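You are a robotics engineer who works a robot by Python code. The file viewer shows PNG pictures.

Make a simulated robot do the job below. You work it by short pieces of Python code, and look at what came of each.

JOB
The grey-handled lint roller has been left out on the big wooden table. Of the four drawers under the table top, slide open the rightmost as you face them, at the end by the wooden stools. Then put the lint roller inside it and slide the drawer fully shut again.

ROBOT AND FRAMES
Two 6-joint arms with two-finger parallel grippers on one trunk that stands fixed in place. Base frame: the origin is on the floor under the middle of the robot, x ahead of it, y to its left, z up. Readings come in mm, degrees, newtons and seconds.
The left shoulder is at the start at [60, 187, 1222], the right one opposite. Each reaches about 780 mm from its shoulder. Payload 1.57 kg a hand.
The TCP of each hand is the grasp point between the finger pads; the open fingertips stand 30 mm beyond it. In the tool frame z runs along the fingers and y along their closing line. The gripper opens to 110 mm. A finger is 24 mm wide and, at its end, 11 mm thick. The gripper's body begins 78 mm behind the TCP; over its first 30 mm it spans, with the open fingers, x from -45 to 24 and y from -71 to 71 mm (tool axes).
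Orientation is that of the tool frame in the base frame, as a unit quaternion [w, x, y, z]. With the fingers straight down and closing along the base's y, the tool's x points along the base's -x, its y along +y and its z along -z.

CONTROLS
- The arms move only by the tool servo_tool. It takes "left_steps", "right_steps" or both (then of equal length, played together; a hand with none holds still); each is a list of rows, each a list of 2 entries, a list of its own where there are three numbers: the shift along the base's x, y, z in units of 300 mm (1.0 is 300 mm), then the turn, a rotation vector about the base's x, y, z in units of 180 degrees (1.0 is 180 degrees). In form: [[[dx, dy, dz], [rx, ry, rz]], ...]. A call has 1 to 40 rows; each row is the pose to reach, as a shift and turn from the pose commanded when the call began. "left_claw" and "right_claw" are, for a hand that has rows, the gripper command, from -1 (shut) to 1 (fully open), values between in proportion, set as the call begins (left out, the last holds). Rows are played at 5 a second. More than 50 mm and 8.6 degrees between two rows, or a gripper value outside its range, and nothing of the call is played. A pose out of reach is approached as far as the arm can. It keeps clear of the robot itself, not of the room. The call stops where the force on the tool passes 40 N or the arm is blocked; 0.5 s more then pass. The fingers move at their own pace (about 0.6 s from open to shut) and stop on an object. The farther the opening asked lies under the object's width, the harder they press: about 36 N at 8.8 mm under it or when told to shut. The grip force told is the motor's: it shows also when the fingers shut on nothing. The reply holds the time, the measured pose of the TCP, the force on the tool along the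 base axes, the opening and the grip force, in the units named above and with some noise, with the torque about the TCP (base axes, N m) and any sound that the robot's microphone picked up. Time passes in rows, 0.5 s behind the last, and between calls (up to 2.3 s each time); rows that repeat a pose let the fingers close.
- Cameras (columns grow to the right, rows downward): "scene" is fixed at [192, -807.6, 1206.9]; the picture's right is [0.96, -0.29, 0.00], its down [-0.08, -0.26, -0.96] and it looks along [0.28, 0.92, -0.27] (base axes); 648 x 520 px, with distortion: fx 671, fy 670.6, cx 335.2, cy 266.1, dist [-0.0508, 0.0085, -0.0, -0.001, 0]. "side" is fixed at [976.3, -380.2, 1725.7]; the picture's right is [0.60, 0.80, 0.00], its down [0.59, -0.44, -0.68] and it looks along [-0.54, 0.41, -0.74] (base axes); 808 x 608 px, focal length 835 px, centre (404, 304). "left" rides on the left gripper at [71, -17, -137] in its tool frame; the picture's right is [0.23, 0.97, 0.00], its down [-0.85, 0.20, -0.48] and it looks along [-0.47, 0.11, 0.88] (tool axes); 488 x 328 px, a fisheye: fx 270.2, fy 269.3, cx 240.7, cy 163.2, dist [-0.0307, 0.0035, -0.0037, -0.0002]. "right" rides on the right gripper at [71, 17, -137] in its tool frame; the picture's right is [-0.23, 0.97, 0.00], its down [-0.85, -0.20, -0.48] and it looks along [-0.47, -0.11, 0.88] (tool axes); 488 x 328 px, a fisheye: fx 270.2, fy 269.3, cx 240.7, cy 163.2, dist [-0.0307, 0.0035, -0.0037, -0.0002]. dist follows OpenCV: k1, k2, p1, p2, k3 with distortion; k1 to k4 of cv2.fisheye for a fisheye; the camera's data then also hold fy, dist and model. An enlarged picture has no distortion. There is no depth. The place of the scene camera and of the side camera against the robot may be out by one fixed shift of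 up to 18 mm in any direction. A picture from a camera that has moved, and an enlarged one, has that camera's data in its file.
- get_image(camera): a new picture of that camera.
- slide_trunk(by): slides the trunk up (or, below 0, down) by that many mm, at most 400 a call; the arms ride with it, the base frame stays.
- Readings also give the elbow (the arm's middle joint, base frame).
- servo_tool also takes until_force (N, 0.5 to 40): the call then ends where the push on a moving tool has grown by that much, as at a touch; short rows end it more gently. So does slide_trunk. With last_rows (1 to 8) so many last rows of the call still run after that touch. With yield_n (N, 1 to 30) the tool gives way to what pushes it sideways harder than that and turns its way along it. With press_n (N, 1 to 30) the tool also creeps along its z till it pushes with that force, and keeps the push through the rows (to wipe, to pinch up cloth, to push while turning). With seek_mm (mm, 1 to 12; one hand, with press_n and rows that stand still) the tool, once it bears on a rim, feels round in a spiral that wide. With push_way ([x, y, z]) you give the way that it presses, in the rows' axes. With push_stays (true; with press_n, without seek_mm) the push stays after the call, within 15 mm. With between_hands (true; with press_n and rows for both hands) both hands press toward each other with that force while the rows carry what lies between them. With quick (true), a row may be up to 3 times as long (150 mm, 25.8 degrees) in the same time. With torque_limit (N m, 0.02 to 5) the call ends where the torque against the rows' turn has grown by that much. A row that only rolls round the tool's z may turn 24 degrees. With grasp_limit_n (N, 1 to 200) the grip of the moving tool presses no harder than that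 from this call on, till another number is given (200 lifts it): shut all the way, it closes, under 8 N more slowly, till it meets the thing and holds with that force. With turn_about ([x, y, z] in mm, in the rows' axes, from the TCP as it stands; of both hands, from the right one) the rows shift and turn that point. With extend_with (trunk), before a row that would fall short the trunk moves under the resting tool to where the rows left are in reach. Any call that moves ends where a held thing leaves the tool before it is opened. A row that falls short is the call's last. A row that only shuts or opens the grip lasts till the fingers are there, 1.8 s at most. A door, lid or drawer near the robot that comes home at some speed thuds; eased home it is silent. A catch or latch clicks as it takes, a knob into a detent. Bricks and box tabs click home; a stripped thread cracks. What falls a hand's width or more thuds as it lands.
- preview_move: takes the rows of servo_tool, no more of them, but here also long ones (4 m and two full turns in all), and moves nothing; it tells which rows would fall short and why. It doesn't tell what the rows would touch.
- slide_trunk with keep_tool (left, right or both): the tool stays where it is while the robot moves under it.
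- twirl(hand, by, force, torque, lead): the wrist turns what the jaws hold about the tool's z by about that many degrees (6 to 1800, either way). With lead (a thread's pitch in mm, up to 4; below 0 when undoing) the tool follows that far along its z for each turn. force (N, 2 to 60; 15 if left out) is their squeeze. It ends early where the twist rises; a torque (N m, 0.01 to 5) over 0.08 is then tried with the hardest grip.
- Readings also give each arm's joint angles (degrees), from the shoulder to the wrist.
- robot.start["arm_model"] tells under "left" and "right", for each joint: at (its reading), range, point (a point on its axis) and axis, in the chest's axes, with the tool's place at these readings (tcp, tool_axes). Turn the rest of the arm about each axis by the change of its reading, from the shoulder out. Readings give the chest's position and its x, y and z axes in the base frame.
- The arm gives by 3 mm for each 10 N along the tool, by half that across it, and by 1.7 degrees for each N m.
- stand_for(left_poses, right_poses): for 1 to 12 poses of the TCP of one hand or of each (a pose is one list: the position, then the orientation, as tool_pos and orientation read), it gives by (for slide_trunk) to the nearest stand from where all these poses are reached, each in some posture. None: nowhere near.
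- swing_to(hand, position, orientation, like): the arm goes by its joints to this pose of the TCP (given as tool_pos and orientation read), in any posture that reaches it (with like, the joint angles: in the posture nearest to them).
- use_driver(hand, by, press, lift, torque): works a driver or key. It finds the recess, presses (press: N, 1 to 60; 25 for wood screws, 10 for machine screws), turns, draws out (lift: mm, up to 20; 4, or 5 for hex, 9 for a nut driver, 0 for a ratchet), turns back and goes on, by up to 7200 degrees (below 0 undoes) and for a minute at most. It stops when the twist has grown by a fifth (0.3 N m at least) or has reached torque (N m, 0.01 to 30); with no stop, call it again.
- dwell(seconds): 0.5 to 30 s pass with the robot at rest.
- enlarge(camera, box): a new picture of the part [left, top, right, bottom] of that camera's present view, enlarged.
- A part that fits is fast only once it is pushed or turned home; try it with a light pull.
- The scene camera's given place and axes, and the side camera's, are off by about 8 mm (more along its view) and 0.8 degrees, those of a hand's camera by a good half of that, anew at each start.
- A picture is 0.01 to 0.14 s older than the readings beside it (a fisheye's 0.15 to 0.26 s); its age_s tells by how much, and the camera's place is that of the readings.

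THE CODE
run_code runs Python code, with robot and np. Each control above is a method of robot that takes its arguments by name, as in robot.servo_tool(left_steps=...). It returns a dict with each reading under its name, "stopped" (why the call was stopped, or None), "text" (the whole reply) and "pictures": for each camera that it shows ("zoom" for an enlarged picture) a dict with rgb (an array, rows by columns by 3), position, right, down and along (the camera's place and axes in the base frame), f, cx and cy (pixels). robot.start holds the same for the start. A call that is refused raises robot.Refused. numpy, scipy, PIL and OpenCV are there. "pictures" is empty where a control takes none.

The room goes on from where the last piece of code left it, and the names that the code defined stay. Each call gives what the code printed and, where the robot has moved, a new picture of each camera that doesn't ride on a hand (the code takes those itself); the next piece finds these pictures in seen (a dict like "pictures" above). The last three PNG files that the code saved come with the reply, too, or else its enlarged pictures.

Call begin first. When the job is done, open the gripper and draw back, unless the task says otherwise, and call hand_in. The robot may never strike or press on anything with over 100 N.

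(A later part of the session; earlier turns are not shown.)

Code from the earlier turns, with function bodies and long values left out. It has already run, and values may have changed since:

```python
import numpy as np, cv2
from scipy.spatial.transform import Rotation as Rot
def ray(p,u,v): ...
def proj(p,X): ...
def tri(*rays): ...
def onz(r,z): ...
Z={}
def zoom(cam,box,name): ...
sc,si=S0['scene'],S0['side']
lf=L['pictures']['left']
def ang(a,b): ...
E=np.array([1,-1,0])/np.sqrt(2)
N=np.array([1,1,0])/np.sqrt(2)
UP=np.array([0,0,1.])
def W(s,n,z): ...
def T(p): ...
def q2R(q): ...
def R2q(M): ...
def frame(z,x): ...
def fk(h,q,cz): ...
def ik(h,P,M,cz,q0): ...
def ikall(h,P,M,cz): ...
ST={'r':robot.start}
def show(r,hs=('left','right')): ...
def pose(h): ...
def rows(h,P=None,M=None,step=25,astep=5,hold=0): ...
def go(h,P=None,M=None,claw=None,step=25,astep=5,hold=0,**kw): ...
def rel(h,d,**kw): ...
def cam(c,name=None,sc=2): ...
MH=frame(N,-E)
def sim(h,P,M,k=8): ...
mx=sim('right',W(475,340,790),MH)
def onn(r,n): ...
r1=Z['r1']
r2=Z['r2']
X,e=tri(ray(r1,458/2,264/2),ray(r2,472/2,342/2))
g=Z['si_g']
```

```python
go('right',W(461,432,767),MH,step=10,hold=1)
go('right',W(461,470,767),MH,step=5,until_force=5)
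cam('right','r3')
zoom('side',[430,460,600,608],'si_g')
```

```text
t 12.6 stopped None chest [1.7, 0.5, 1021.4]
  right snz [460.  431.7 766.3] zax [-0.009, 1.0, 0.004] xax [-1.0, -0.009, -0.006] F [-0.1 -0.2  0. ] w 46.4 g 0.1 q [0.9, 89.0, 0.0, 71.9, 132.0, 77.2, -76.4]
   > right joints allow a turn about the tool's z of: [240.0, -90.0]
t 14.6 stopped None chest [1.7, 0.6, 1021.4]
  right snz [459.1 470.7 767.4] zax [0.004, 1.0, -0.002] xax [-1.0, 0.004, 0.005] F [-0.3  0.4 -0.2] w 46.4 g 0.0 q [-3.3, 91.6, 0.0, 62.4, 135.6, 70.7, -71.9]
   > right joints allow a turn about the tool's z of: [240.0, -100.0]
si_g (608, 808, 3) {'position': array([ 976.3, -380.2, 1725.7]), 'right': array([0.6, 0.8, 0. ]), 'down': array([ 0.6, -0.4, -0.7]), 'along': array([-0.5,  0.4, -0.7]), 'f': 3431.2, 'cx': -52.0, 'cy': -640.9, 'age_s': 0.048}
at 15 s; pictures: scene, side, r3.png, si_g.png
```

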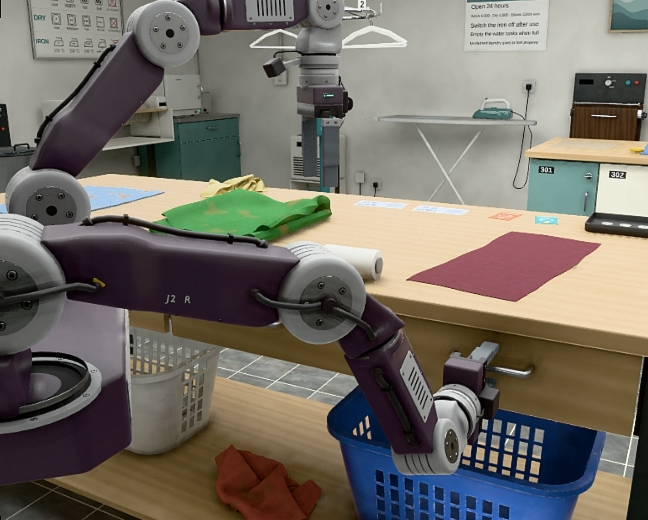

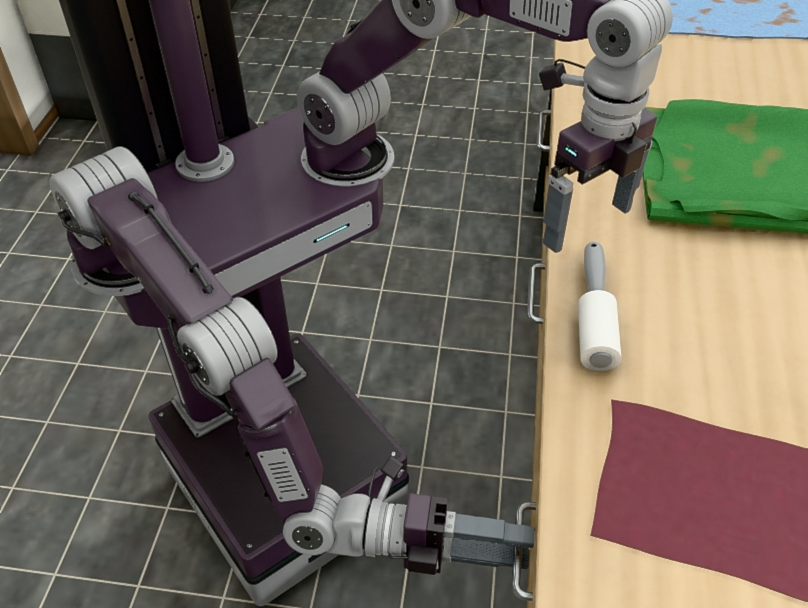

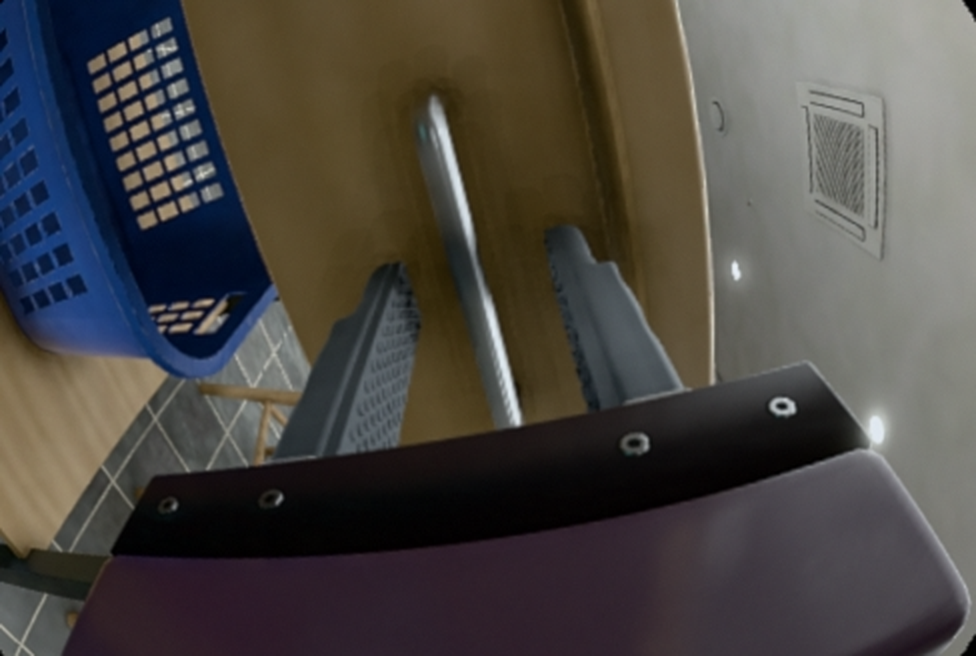

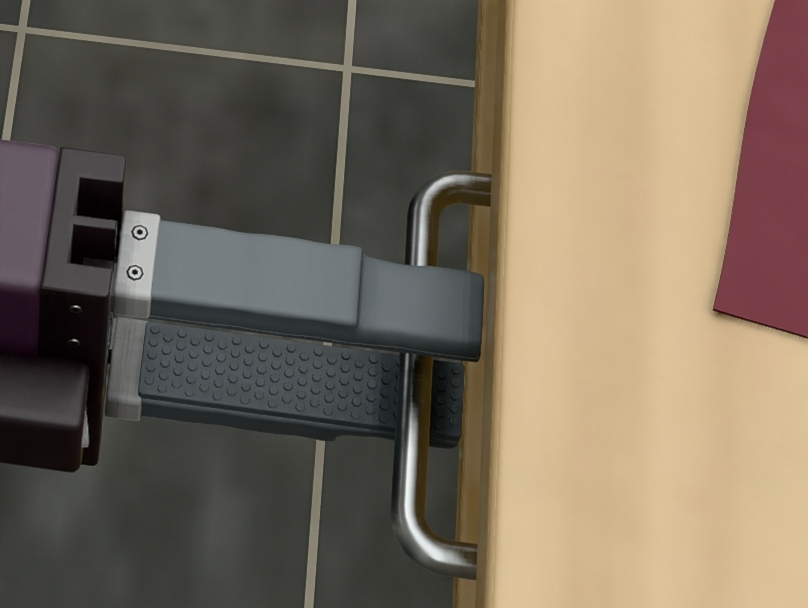

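```python
def still(h,k=3): return [[[0,0,0],[0,0,0]]]*k
def grip(h,c,k=5,**kw): return show(robot.servo_tool(**{h+'_steps':still(h,k),h+'_claw':c},**kw),(h,))
grip('right',-1)
H0=pose('right')[0].copy()
rel('right',(0,-40,0),step=5,hold=2,yield_n=8)
cam('right','r4')
zoom('side',[430,460,600,608],'si_g')
```

```text
t 16.2 stopped None chest [2.7, -0.8, 1021.4]
  right snz [460.3 471.4 766. ] zax [0.008, 1.0, -0.008] xax [-1.0, 0.008, 0.001] F [ 0.  -2.8 -4.1] w 9.8 g 36.1 q [-3.3, 91.3, 0.0, 63.2, 135.6, 70.7, -72.4]
   > right joints allow a turn about the tool's z of: [240.0, -100.0]
t 18.4 stopped None chest [4.4, 1.2, 1022.2]
  right snz [459.5 433.8 765.4] zax [0.008, 1.0, -0.01] xax [-1.0, 0.008, 0.002] F [-0.3  4.  -2.8] w 9.8 g 36.4 q [0.3, 87.9, 0.0, 74.2, 133.6, 77.0, -77.2]
   > right joints allow a turn about the tool's z of: [240.0, -90.0]
si_g (608, 808, 3) {'position': array([ 976.3, -380.2, 1725.7]), 'right': array([0.6, 0.8, 0. ]), 'down': array([ 0.6, -0.4, -0.7]), 'along': array([-0.5,  0.4, -0.7]), 'f': 3431.2, 'cx': -52.0, 'cy': -640.9, 'age_s': 0.02}
at 18 s; pictures: scene, side, r4.png, si_g.png
```

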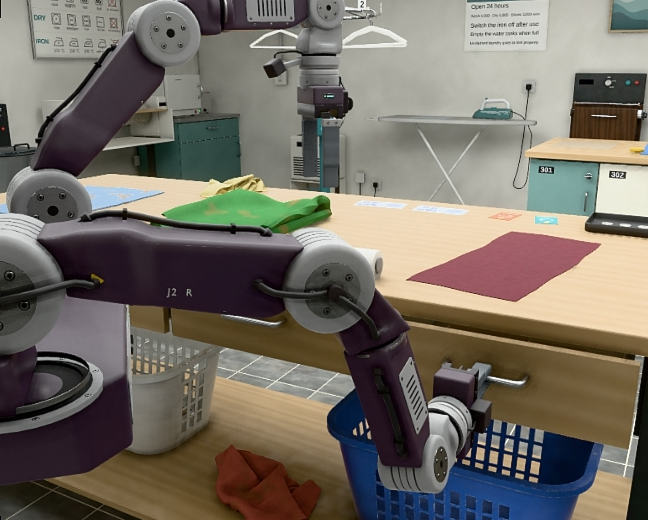

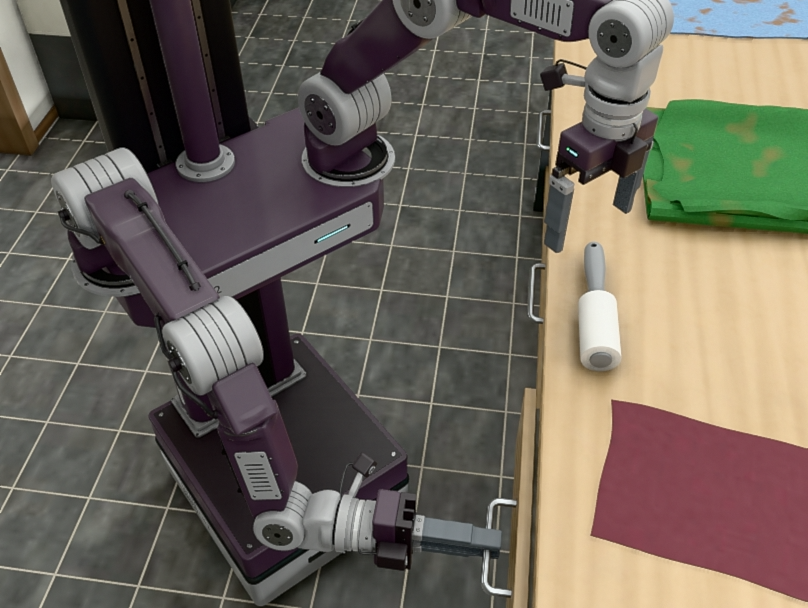

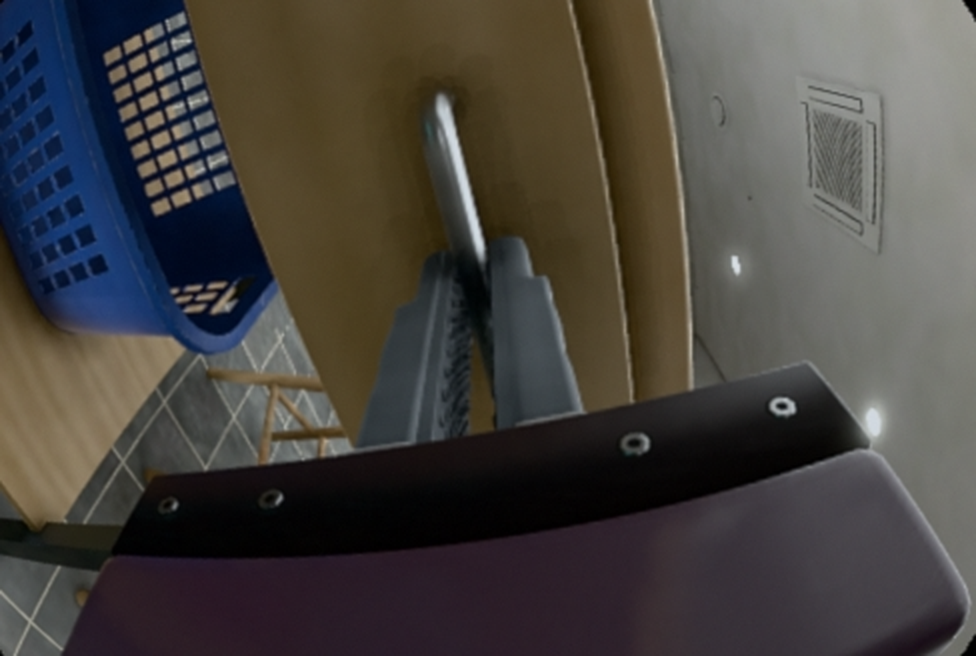

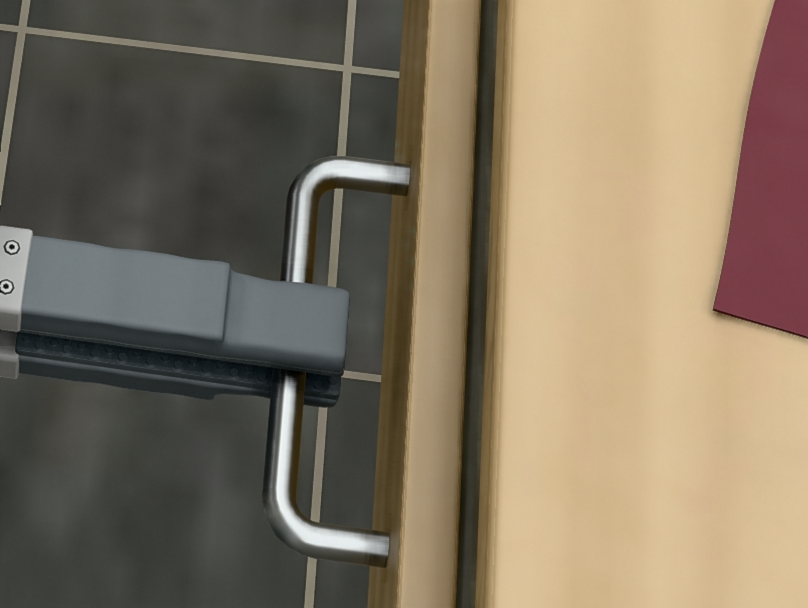

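```python
rel('right',(0,-162,0),step=6,hold=2,yield_n=8,until_force=12)
print(T(pose('right')[0]-H0))
```

```text
t 25.4 stopped None chest [3.3, 0.0, 1020.3]
  right snz [459.3 271.4 764.9] zax [0.005, 1.0, -0.011] xax [-1.0, 0.005, 0.001] F [-0.6  4.8 -4.2] w 9.8 g 35.6 q [22.5, 83.2, 0.0, 100.4, 112.7, 90.9, -93.4]
   > right joints allow a turn about the tool's z of: [260.0, -80.0]
[  -0.9 -200.    -1.1]
at 25 s; pictures: scene, side
```

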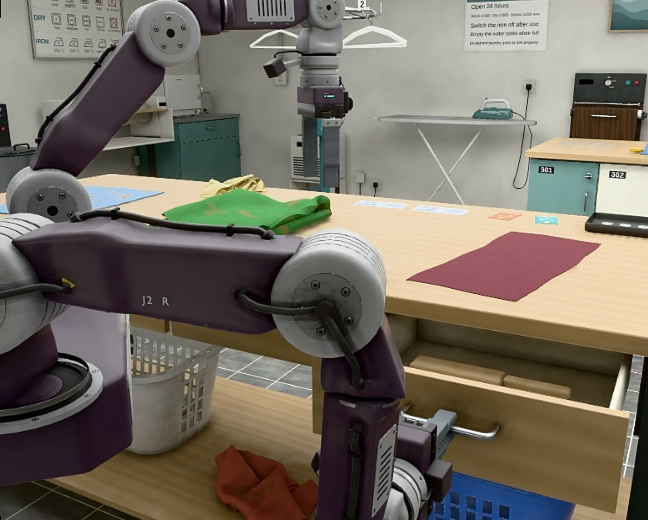

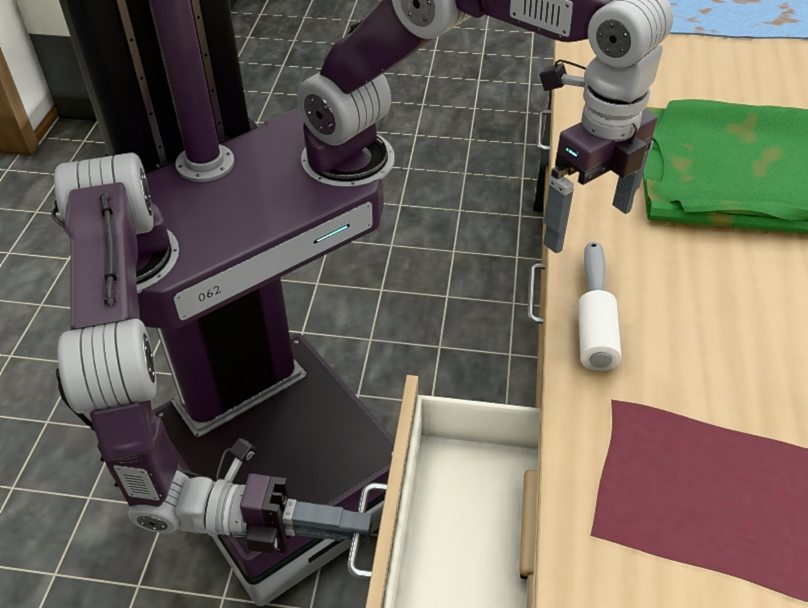

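```python
rel('right',(0,-42,0),step=4,hold=2,yield_n=8,until_force=8)
print(T(pose('right')[0]-H0))
zoom('side',[320,360,620,608],'si_d')
zoom('scene',[370,290,648,500],'sc_d')
```

```text
t 28.2 stopped None chest [2.6, 0.4, 1022.2]
  right snz [459.7 230.  765.9] zax [0.003, 1.0, -0.012] xax [-1.0, 0.003, -0.0] F [-2.3  3.5 -0.8] w 9.8 g 36.5 q [30.0, 83.2, 0.0, 103.3, 105.2, 91.2, -96.3]
   > right joints allow a turn about the tool's z of: [260.0, -70.0]
[  -0.6 -241.4   -0.1]
si_d (608, 808, 3) {'position': array([ 976.3, -380.2, 1725.7]), 'right': array([0.6, 0.8, 0. ]), 'down': array([ 0.6, -0.4, -0.7]), 'along': array([-0.5,  0.4, -0.7]), 'f': 2047.7, 'cx': 242.2, 'cy': -137.3, 'age_s': 0.03}
sc_d (520, 648, 3) {'position': array([ 192. , -807.6, 1206.9]), 'right': array([ 1. , -0.3,  0. ]), 'down': array([-0.1, -0.3, -1. ]), 'along': array([ 0.3,  0.9, -0.3]), 'f': 1531.5, 'cx': -79.5, 'cy': -39.4, 'age_s': 0.039}
at 28 s; pictures: scene, side, si_d.png, sc_d.png
```

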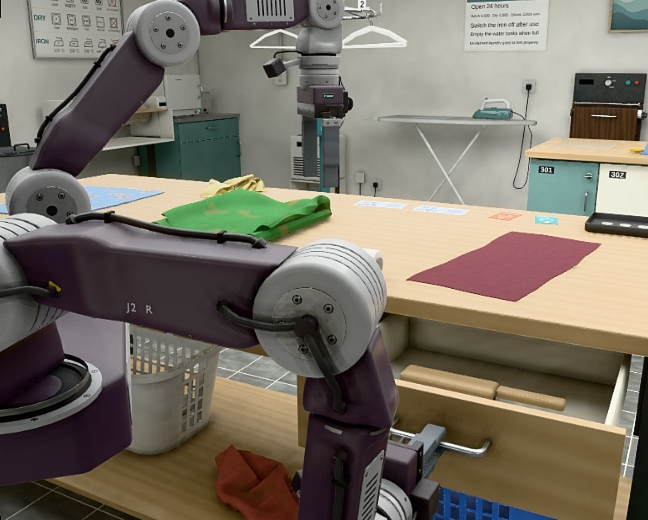

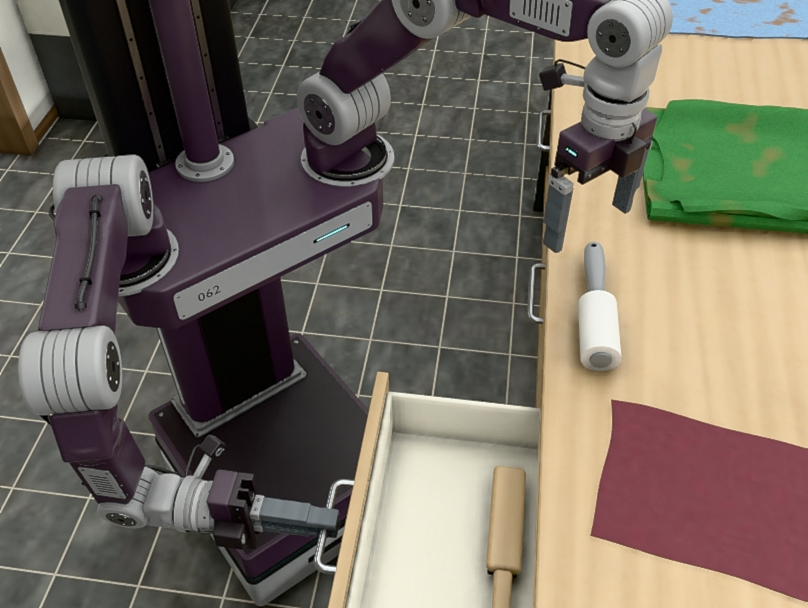

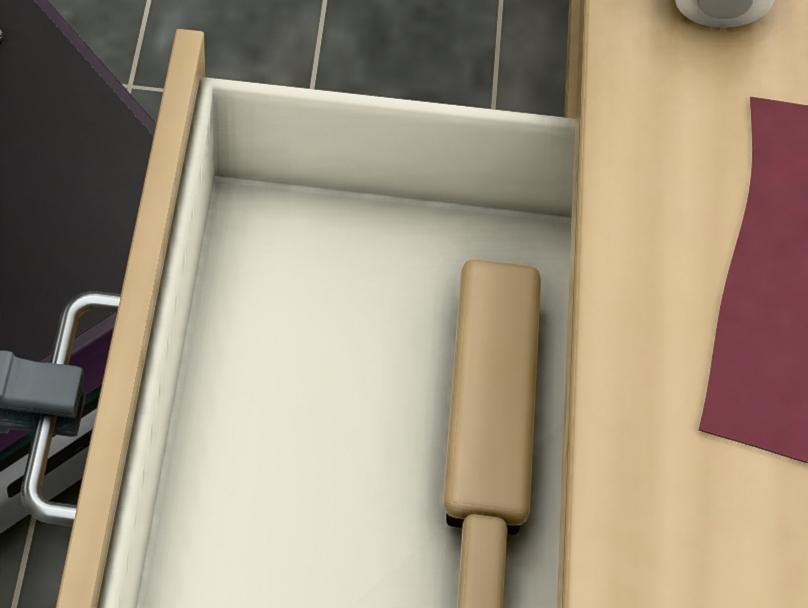

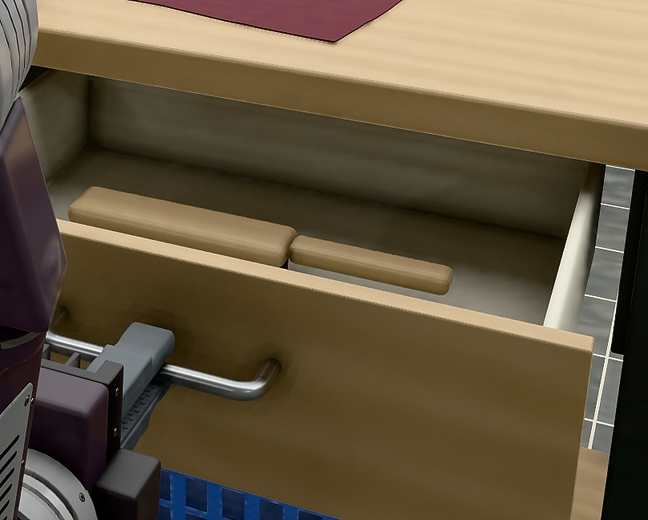

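```python
d=Z['si_d'];off=np.array([8,8.6,0])
def ons(r,s):
    o,dd=r;return o+dd*(s-o@E)/(dd@E)
print('front top corner',T(onz(ray(d,177,30),820))-off,T(onz(ray(d,204,31),820))-off)
for z in (800,810):
    a=onz(ray(d,213,88),z);print('inner top',T(a)-off,'bottom',T(ons(ray(d,215,176),a@E))-off, T(onn(ray(d,215,176),a@N))-off)
print('brush',T(onz(ray(d,462,265),745))-off,T(onz(ray(d,445,510),745))-off)
grip('right',-0.15,k=4)
ML=frame(-UP,-E)
print(robot.preview_move(left_steps=rows('left',W(100,567,990),ML))['text'])
go('left',W(100,567,990),ML,claw=0.3,astep=4,hold=2)
cam('left','l2')
zoom('side',[510,180,710,400],'si_r2')
```

```text
front top corner [255.5 276.9 820. ] [254.1 291.9 820. ]
inner top [277.8 300.4 800. ] bottom [277.8 300.7 713.2] [276.1 300.4 710.7]
inner top [285.  301.6 810. ] bottom [285.  301.9 724.1] [283.4 301.6 721.7]
brush [337.6 447.9 745. ] [481.2 449.2 745. ]
t 30.2 stopped None chest [2.4, 0.2, 1021.6]
  right snz [459.5 230.1 765.9] zax [0.003, 1.0, -0.012] xax [-1.0, 0.003, 0.003] F [-0.2  0.6  0.2] w 46.8 g 0.1 q [29.8, 83.2, 0.0, 103.3, 105.3, 91.1, -96.2]
   > right joints allow a turn about the tool's z of: [260.0, -70.0]
every row is in reach
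t 33.9 stopped None chest [2.3, 0.4, 1021.6]
  left snz [ 99.1 566.  991.6] zax [0.0, 0.0, -1.0] xax [-1.0, 0.0, 0.0] F [0.5 1.1 0.3] w 72.1 g 0.0 q [19.2, 32.0, 0.0, 68.2, 0.2, 79.9, -64.2]
   > left joints allow a turn about the tool's z of: [100.0, -230.0]
si_r2 (608, 808, 3) {'position': array([ 976.3, -380.2, 1725.7]), 'right': array([0.6, 0.8, 0. ]), 'down': array([ 0.6, -0.4, -0.7]), 'along': array([-0.5,  0.4, -0.7]), 'f': 2308.3, 'cx': -165.3, 'cy': 342.7, 'age_s': 0.025}
at 34 s; pictures: scene, side, l2.png, si_r2.png
```

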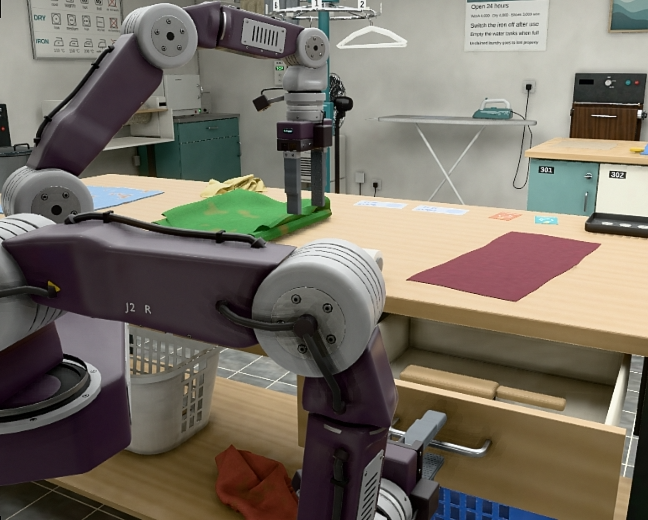

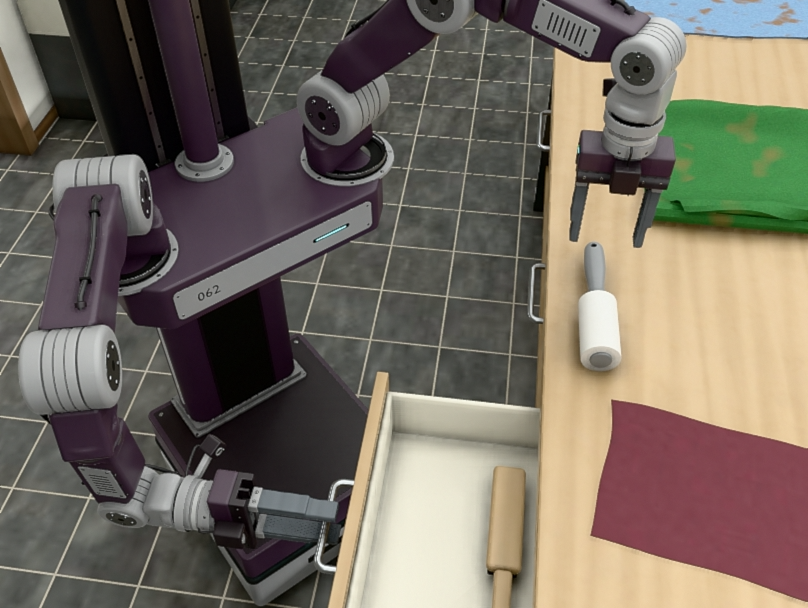

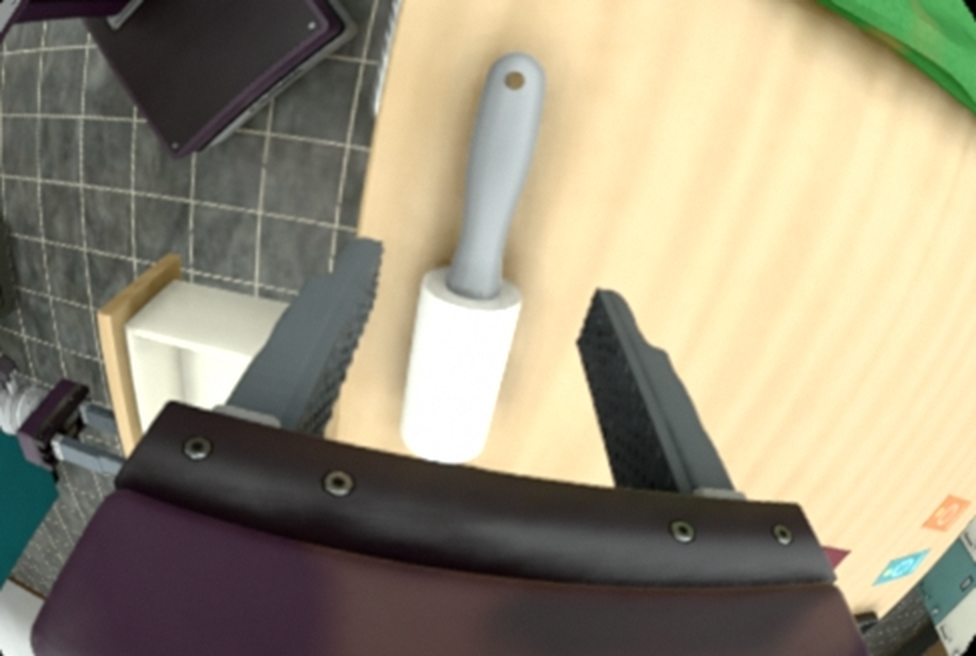

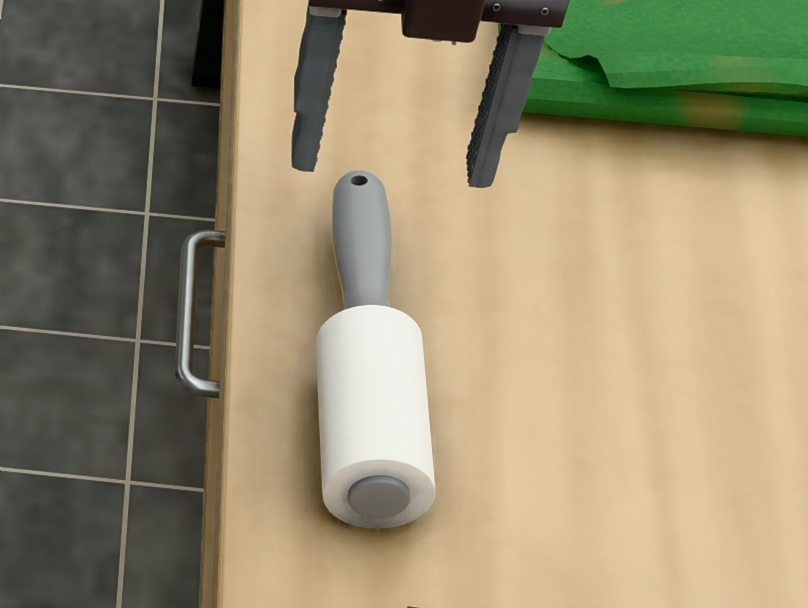

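```python
l1,l2,s2=Z['l1'],Z['l2'],Z['si_r2']
print('side fingertip', T(onz(ray(s2,314,171),961.6)),T(onz(ray(s2,469,186),961.6)),'true s 111, n 530/602')
def sray(p,u,v,off=np.array([8,8.6,0])):
    o,d=ray(p,u,v);return o-W(*off),d
X,e=tri(ray(lf,636/2,122/2),ray(l1,681/2,145/2),ray(l2,514/2,80/2));print('hole',T(X),e)
X,e=tri(ray(l2,514/2,80/2),sray(s2,359,180));print('hole',T(X),e)
X,e=tri(ray(lf,388/2,289/2),ray(l1,366/2,346/2),sray(si,613,401));print('cloth',T(X),e)
for z in (872,880):
    print(z,'l2',[T(onz(ray(l2,u/2,v/2),z)) for u,v in((519,55),(503,150),(478,270),(420,290),(520,300),(402,432),(488,445))])
    print(z,'side',[T(onz(sray(s2,u,v),z)) for u,v in((359,178),(362,230),(366,300),(322,493),(436,493))])
```

```text
side fingertip [117.1 535.5 961.6] [117.2 609.3 961.6] true s 111, n 530/602
hole [ 34.8 563.3 901.1] [0.8, 0.8, 0.6]
hole [ 34.7 562.2 890.7] [1.2, 1.2]
cloth [282.8 592.4 852.4] [1.9, 1.5, 3.3]
872 l2 [array([ 22.8, 563.9, 872. ]), array([ 69.8, 567.7, 872. ]), array([133.4, 570.2, 872. ]), array([151.4, 543.1, 872. ]), array([145.1, 595.6, 872. ]), array([249.5, 548.4, 872. ]), array([247. , 602.7, 872. ])]
872 side [array([ 12.5, 564.3, 872. ]), array([ 52.6, 565.4, 872. ]), array([104. , 566.8, 872. ]), array([235.2, 544.5, 872. ]), array([227.6, 598. , 872. ])]
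880 l2 [array([ 23. , 563.4, 880. ]), array([ 68.5, 567.1, 880. ]), array([130.2, 569.5, 880. ]), array([147.6, 543.3, 880. ]), array([141.5, 594.1, 880. ]), array([242.6, 548.4, 880. ]), array([240.2, 601. , 880. ])]
880 side [array([ 21.3, 562.9, 880. ]), array([ 61.1, 564. , 880. ]), array([111.9, 565.4, 880. ]), array([241.9, 543.2, 880. ]), array([234.4, 596.3, 880. ])]
at 34 s; pictures: none, as the robot has not moved
```

```python
def ML_(yaw,tilt=12):
    A=E*np.cos(np.radians(yaw))+N*np.sin(np.radians(yaw));t=np.radians(tilt)
    return frame(-UP*np.cos(t)+A*np.sin(t),-A)
print(ikall('left',W(402,372,750),ML_(0),1021),ikall('left',W(402,372,950),ML_(0),1021))
go('left',W(110,567.5,935),ML_(2.8),claw=0.05,step=12,astep=3,hold=1)
go('left',W(110,567.5,890),ML_(2.8),step=5,until_force=4)
cam('left','l3')
zoom('side',[510,180,710,400],'si_r2')
```

```text
[array([-21. ,  62.6,   0. ,  67.4,   7.8,  39.3, -29.6])] [array([-20.9,  46.3,   0. ,  52.9,   5.2,  69.9, -25.4])]
t 35.5 stopped None chest [2.2, 0.3, 1021.6]
  left snz [110.1 568.2 936.2] zax [0.207, 0.009, -0.978] xax [-0.977, -0.048, -0.207] F [-0.2 -0.1 -0.5] w 58.3 g 0.0 q [24.1, 30.7, 0.0, 84.6, 12.7, 60.5, -72.1]
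   > left joints allow a turn about the tool's z of: [100.0, -240.0]
t 38.0 stopped None chest [2.4, 0.4, 1021.6]
  left snz [109.8 566.  887.2] zax [0.207, 0.009, -0.978] xax [-0.977, -0.048, -0.207] F [0.4 1.1 0.7] w 58.3 g 0.0 q [24.1, 34.2, 0.0, 89.8, 14.0, 52.0, -74.5]
   > left joints allow a turn about the tool's z of: [90.0, -240.0]
si_r2 (608, 808, 3) {'position': array([ 976.3, -380.2, 1725.7]), 'right': array([0.6, 0.8, 0. ]), 'down': array([ 0.6, -0.4, -0.7]), 'along': array([-0.5,  0.4, -0.7]), 'f': 2308.3, 'cx': -165.3, 'cy': 342.7, 'age_s': 0.031}
at 38 s; pictures: scene, side, l3.png, si_r2.png
```

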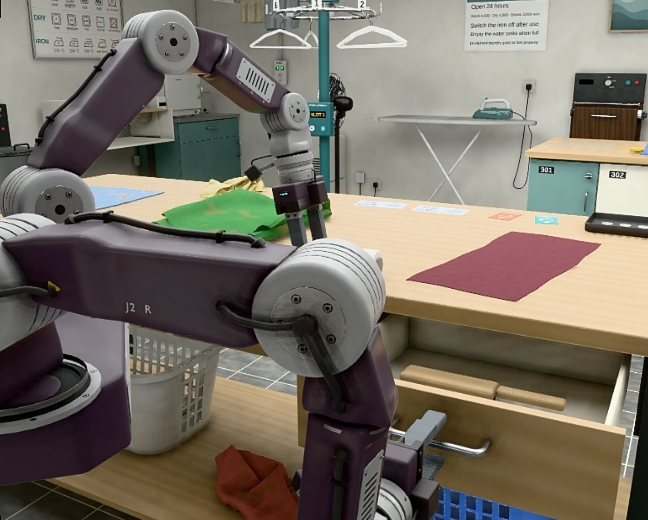

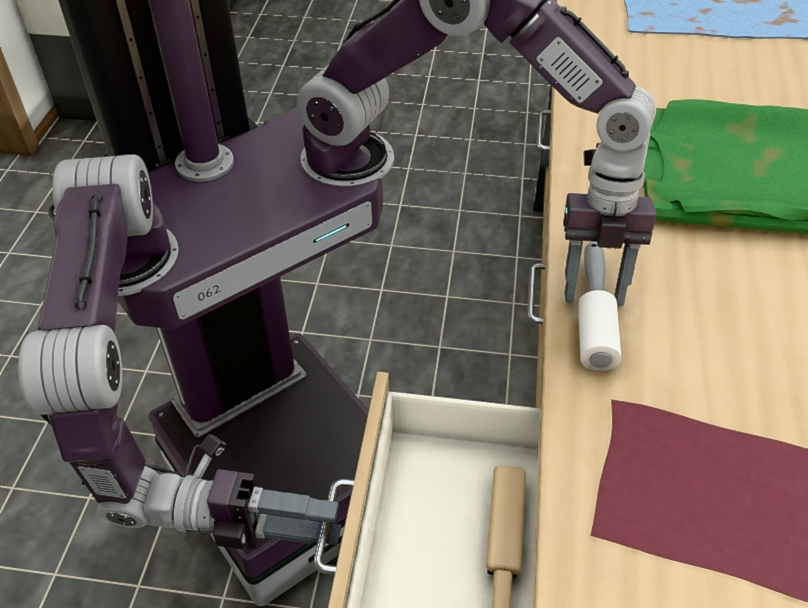

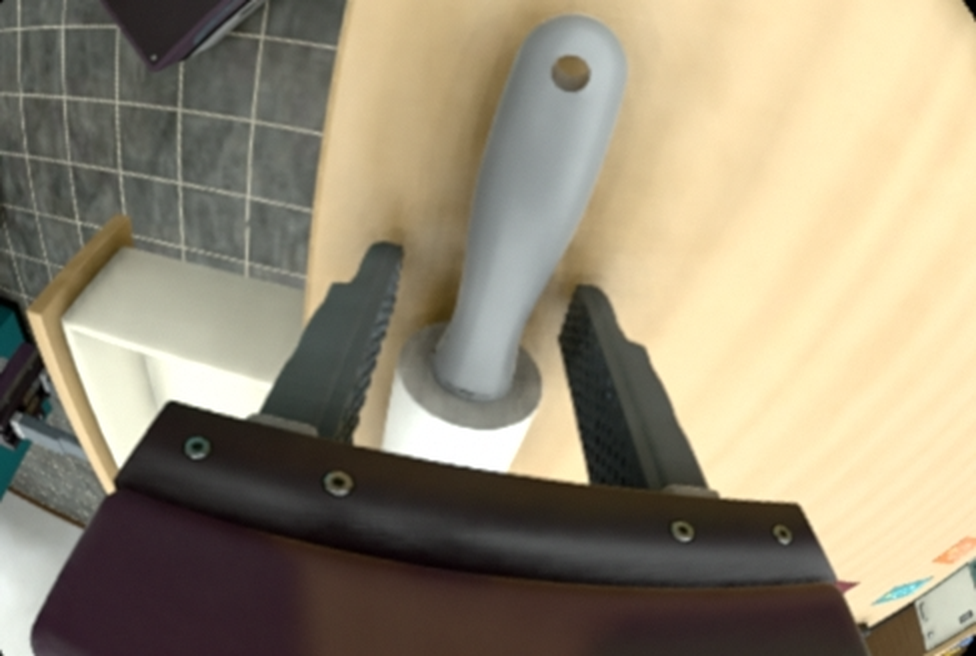

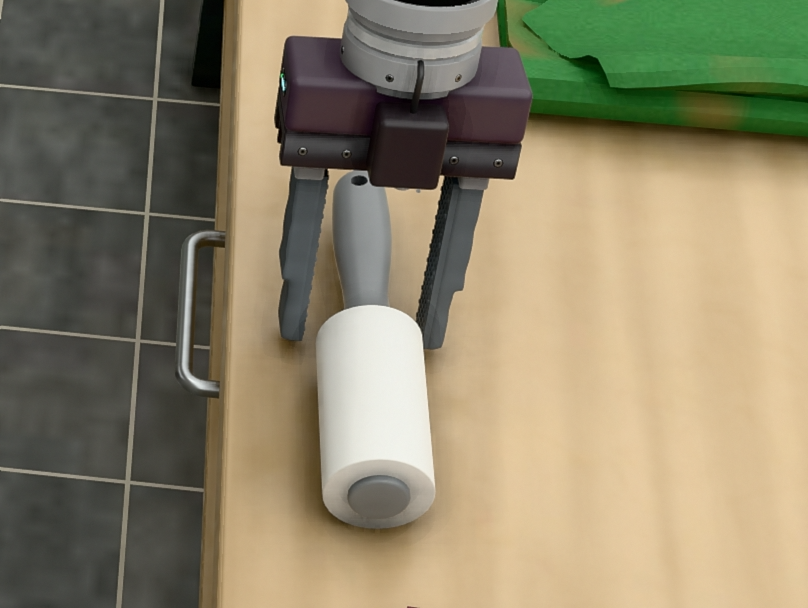

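```python
grip('left',-0.4,k=2)
grip('left',-1,k=4)
G0=pose('left')[0].copy()
cam('left','l4')
rel('left',(0,0,65),step=8,hold=3)
cam('left','l5')
zoom('side',[510,180,710,400],'si_r2')
```

```text
t 38.7 stopped None chest [2.3, 0.4, 1021.6]
  left snz [110.  565.5 889. ] zax [0.206, 0.006, -0.979] xax [-0.977, -0.048, -0.206] F [-1.1 -0.1  0.3] w 32.8 g 0.0 q [24.0, 34.1, 0.0, 89.8, 14.0, 52.0, -74.4]
   > left joints allow a turn about the tool's z of: [90.0, -240.0]
t 39.9 stopped None chest [2.3, 0.4, 1021.6]
  left snz [110.6 566.3 887.4] zax [0.212, 0.007, -0.977] xax [-0.976, -0.05, -0.212] F [-0.2 -0.2  0.2] w 24.5 g 35.7 q [24.2, 34.1, 0.0, 90.0, 14.3, 51.8, -74.8]
   > left joints allow a turn about the tool's z of: [90.0, -240.0]
t 42.4 stopped None chest [2.4, 0.5, 1021.6]
  left snz [109.8 567.9 952.3] zax [0.206, 0.007, -0.979] xax [-0.977, -0.05, -0.206] F [ 0.2 -0.4 -1. ] w 24.5 g 36.0 q [24.2, 29.4, 0.0, 82.5, 12.3, 63.7, -71.3]
   > left joints allow a turn about the tool's z of: [100.0, -240.0]
si_r2 (608, 808, 3) {'position': array([ 976.3, -380.2, 1725.7]), 'right': array([0.6, 0.8, 0. ]), 'down': array([ 0.6, -0.4, -0.7]), 'along': array([-0.5,  0.4, -0.7]), 'f': 2308.3, 'cx': -165.3, 'cy': 342.7, 'age_s': 0.02}
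at 42 s; pictures: scene, side, l4.png, l5.png, si_r2.png
```

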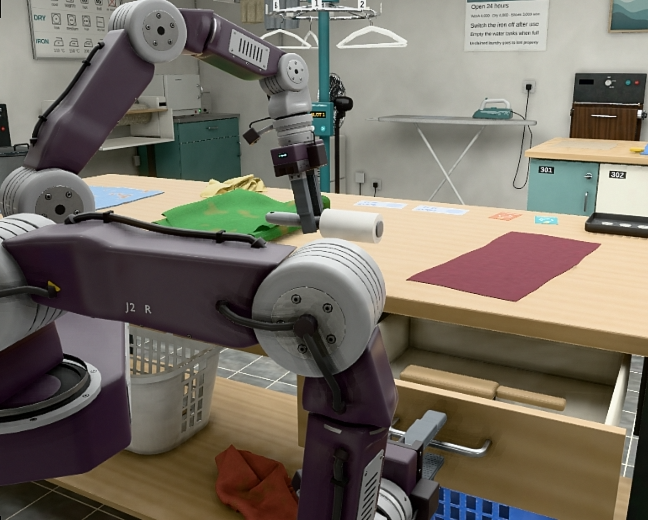

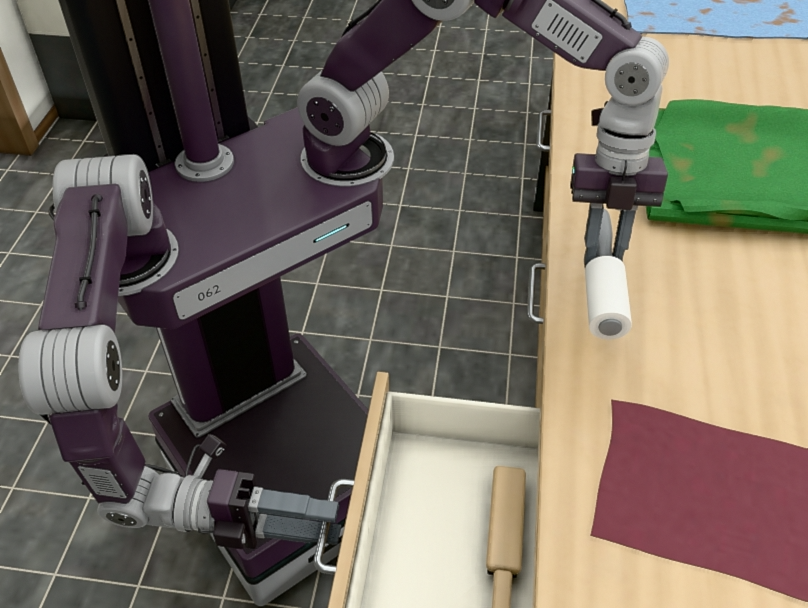

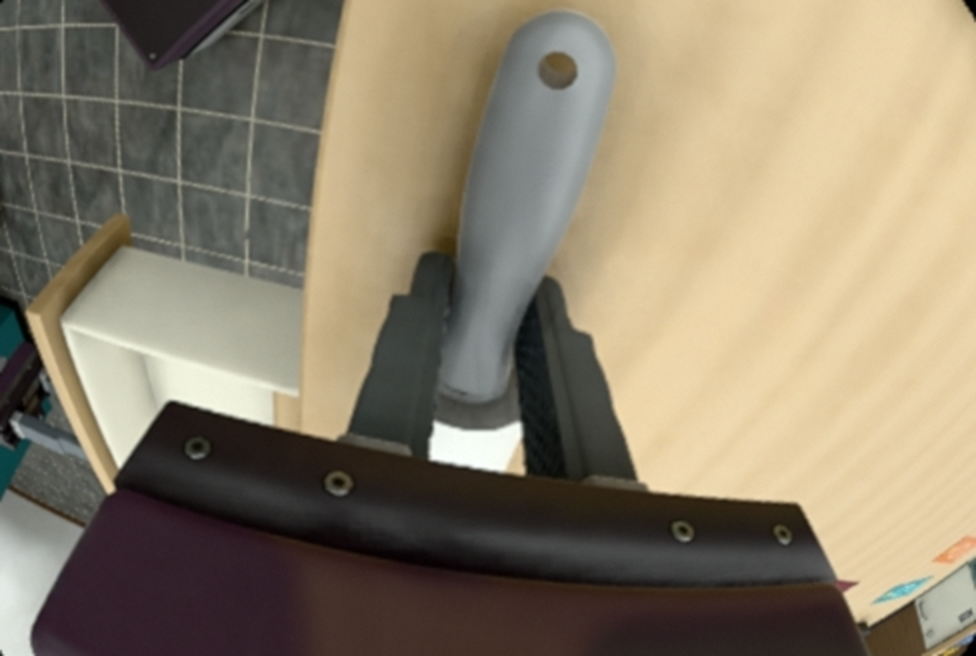

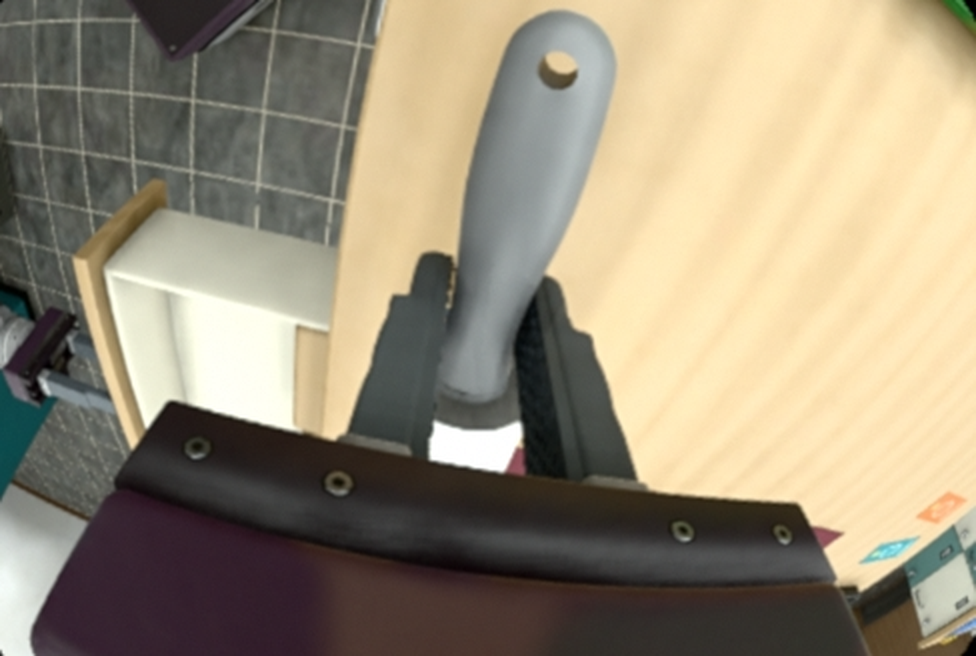

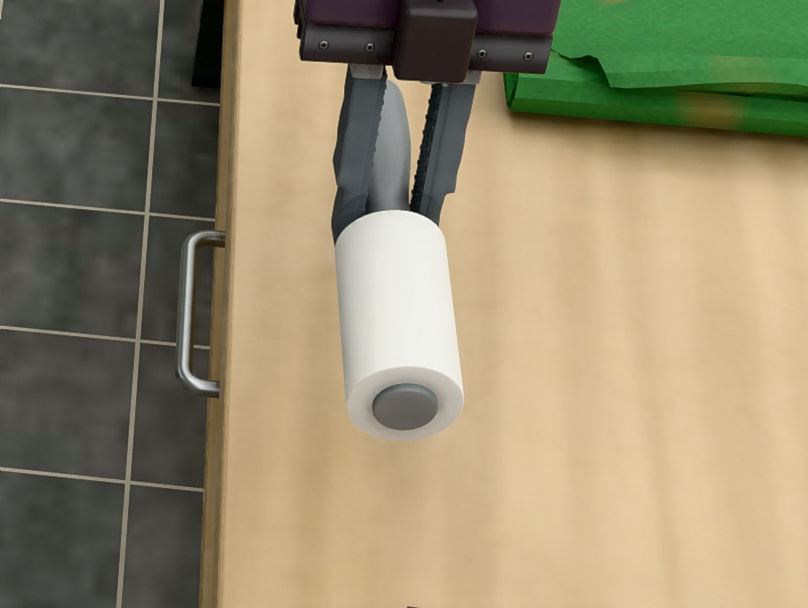

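```python
go('left',W(405,376,950),ML_(0),step=15,hold=1)
go('left',W(405,376,860),ML_(0),step=10,hold=3)
cam('left','l6')
zoom('side',[320,300,620,608],'si_d2')
```

```text
t 47.9 stopped None chest [1.7, -0.2, 1023.1]
  left snz [406.1 374.8 950.6] zax [0.214, 0.002, -0.977] xax [-0.977, 0.004, -0.214] F [-0.9 -0.4 -1. ] w 24.5 g 35.9 q [-20.8, 46.5, 0.0, 52.0, 5.3, 70.1, -25.8]
   > left joints allow a turn about the tool's z of: [140.0, -190.0]
t 51.4 stopped None chest [1.7, -0.2, 1023.1]
  left snz [404.9 375.5 860.5] zax [0.206, 0.002, -0.979] xax [-0.979, -0.001, -0.206] F [-0.   0.4 -1. ] w 24.5 g 35.9 q [-20.8, 51.2, 0.0, 63.6, 5.8, 54.3, -26.9]
   > left joints allow a turn about the tool's z of: [140.0, -200.0]
si_d2 (608, 808, 3) {'position': array([ 976.3, -380.2, 1725.7]), 'right': array([0.6, 0.8, 0. ]), 'down': array([ 0.6, -0.4, -0.7]), 'along': array([-0.5,  0.4, -0.7]), 'f': 1648.8, 'cx': 273.7, 'cy': 7.9, 'age_s': 0.049}
at 51 s; pictures: scene, side, l6.png, si_d2.png
```

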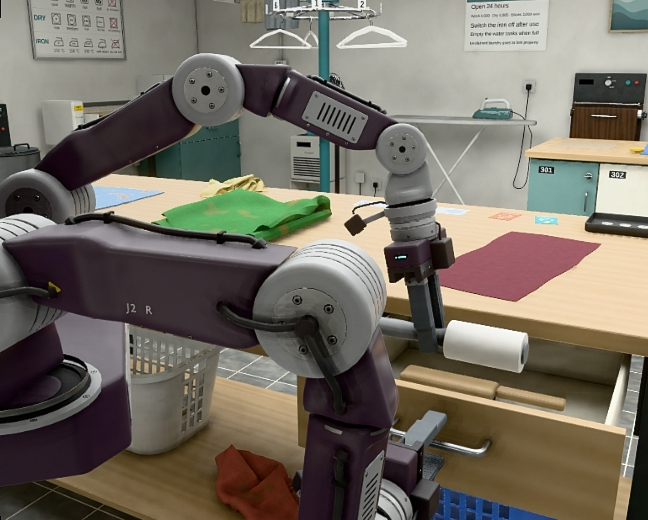

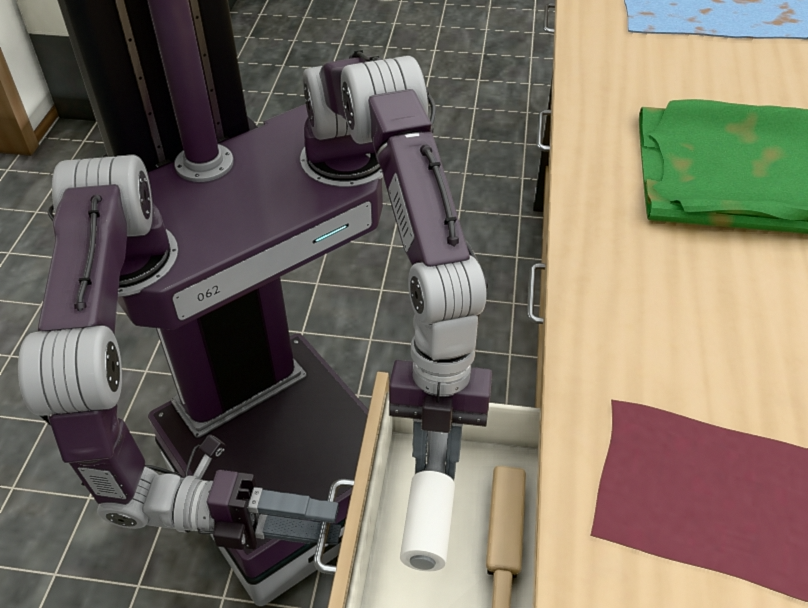

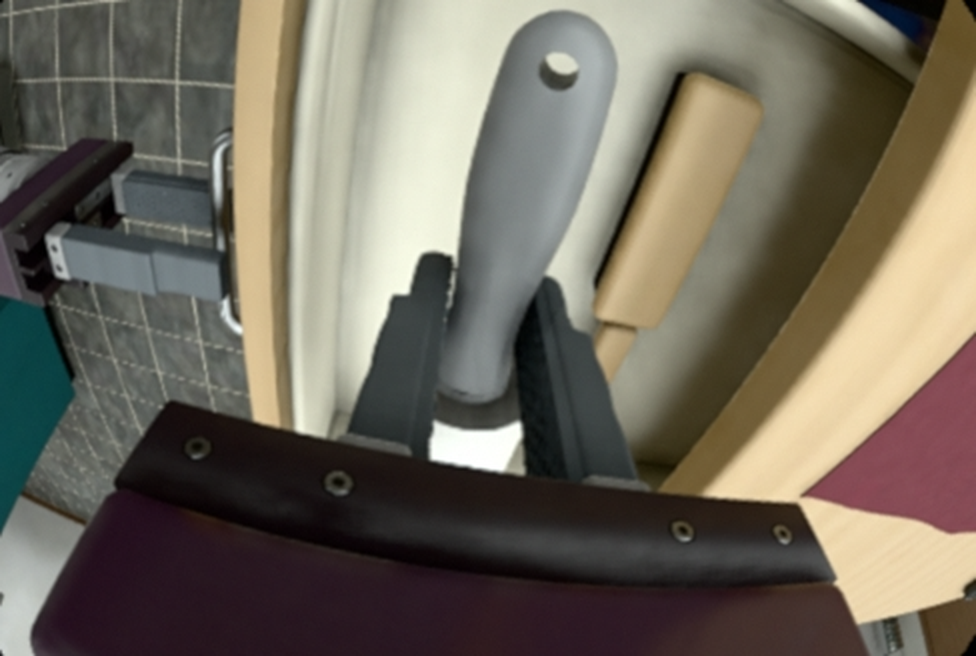

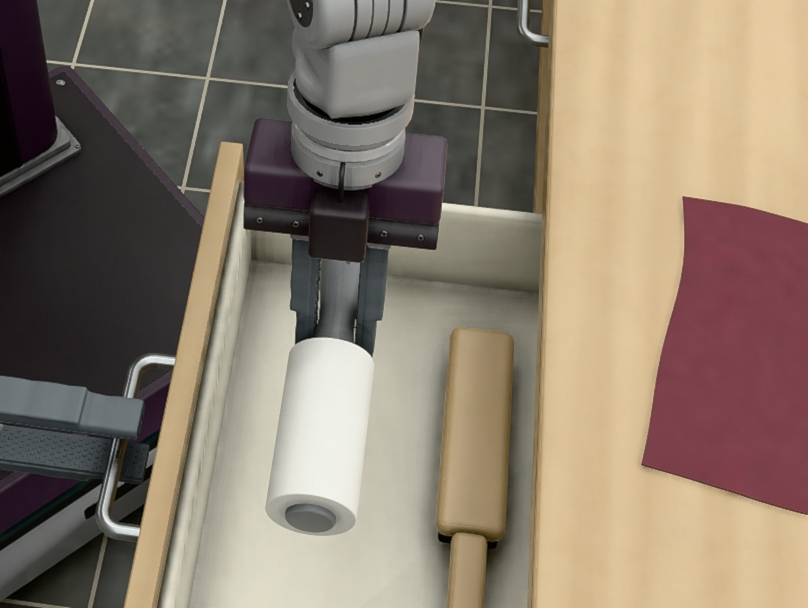

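```python
go('left',W(410,374,785),ML_(0),step=8,hold=1,until_force=4)
if ST['r']['stopped'] is None:
    go('left',W(410,374,740),ML_(0),step=2,until_force=2)
show(robot.dwell(seconds=0.6),('left',))
cam('left','l7')
zoom('side',[320,360,620,608],'si_d2')
```

```text
t 55.0 stopped None chest [1.7, -0.3, 1023.1]
  left snz [409.4 373.5 786.4] zax [0.206, 0.002, -0.979] xax [-0.979, -0.001, -0.206] F [ 0.6 -0.1 -1.3] w 24.5 g 35.4 q [-21.1, 59.4, 0.0, 65.1, 6.7, 44.6, -28.0]
   > left joints allow a turn about the tool's z of: [140.0, -200.0]
t 59.7 stopped stopped in row 21 (left hand): the force on the tool changed by as much as was asked; the commanded pose now lies on the row's line, as far along as the tool got chest [1.6, -0.3, 1023.1]
  left snz [410.8 374.3 749.5] zax [0.213, 0.005, -0.977] xax [-0.977, -0.003, -0.213] F [ 0.1  0.  -0.5] w 24.5 g 36.0 q [-21.1, 63.8, 0.0, 64.7, 7.4, 40.3, -28.9]
   > left joints allow a turn about the tool's z of: [140.0, -200.0]
   > stopped in row 21 (left hand): the force on the tool changed by as much as was asked; the commanded pose now lies on the row's line, as far along as the tool got
t 60.3 stopped None chest [1.7, -0.3, 1023.1]
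  left snz [410.8 374.3 749.5] zax [0.213, 0.005, -0.977] xax [-0.977, -0.003, -0.213] F [ 0.3 -0.3 -0.7] w 24.5 g 36.0 q [-21.1, 63.8, 0.0, 64.7, 7.4, 40.3, -28.9]
si_d2 (608, 808, 3) {'position': array([ 976.3, -380.2, 1725.7]), 'right': array([0.6, 0.8, 0. ]), 'down': array([ 0.6, -0.4, -0.7]), 'along': array([-0.5,  0.4, -0.7]), 'f': 2047.7, 'cx': 242.2, 'cy': -137.3, 'age_s': 0.042}
at 60 s; pictures: scene, side, l7.png, si_d2.png
```

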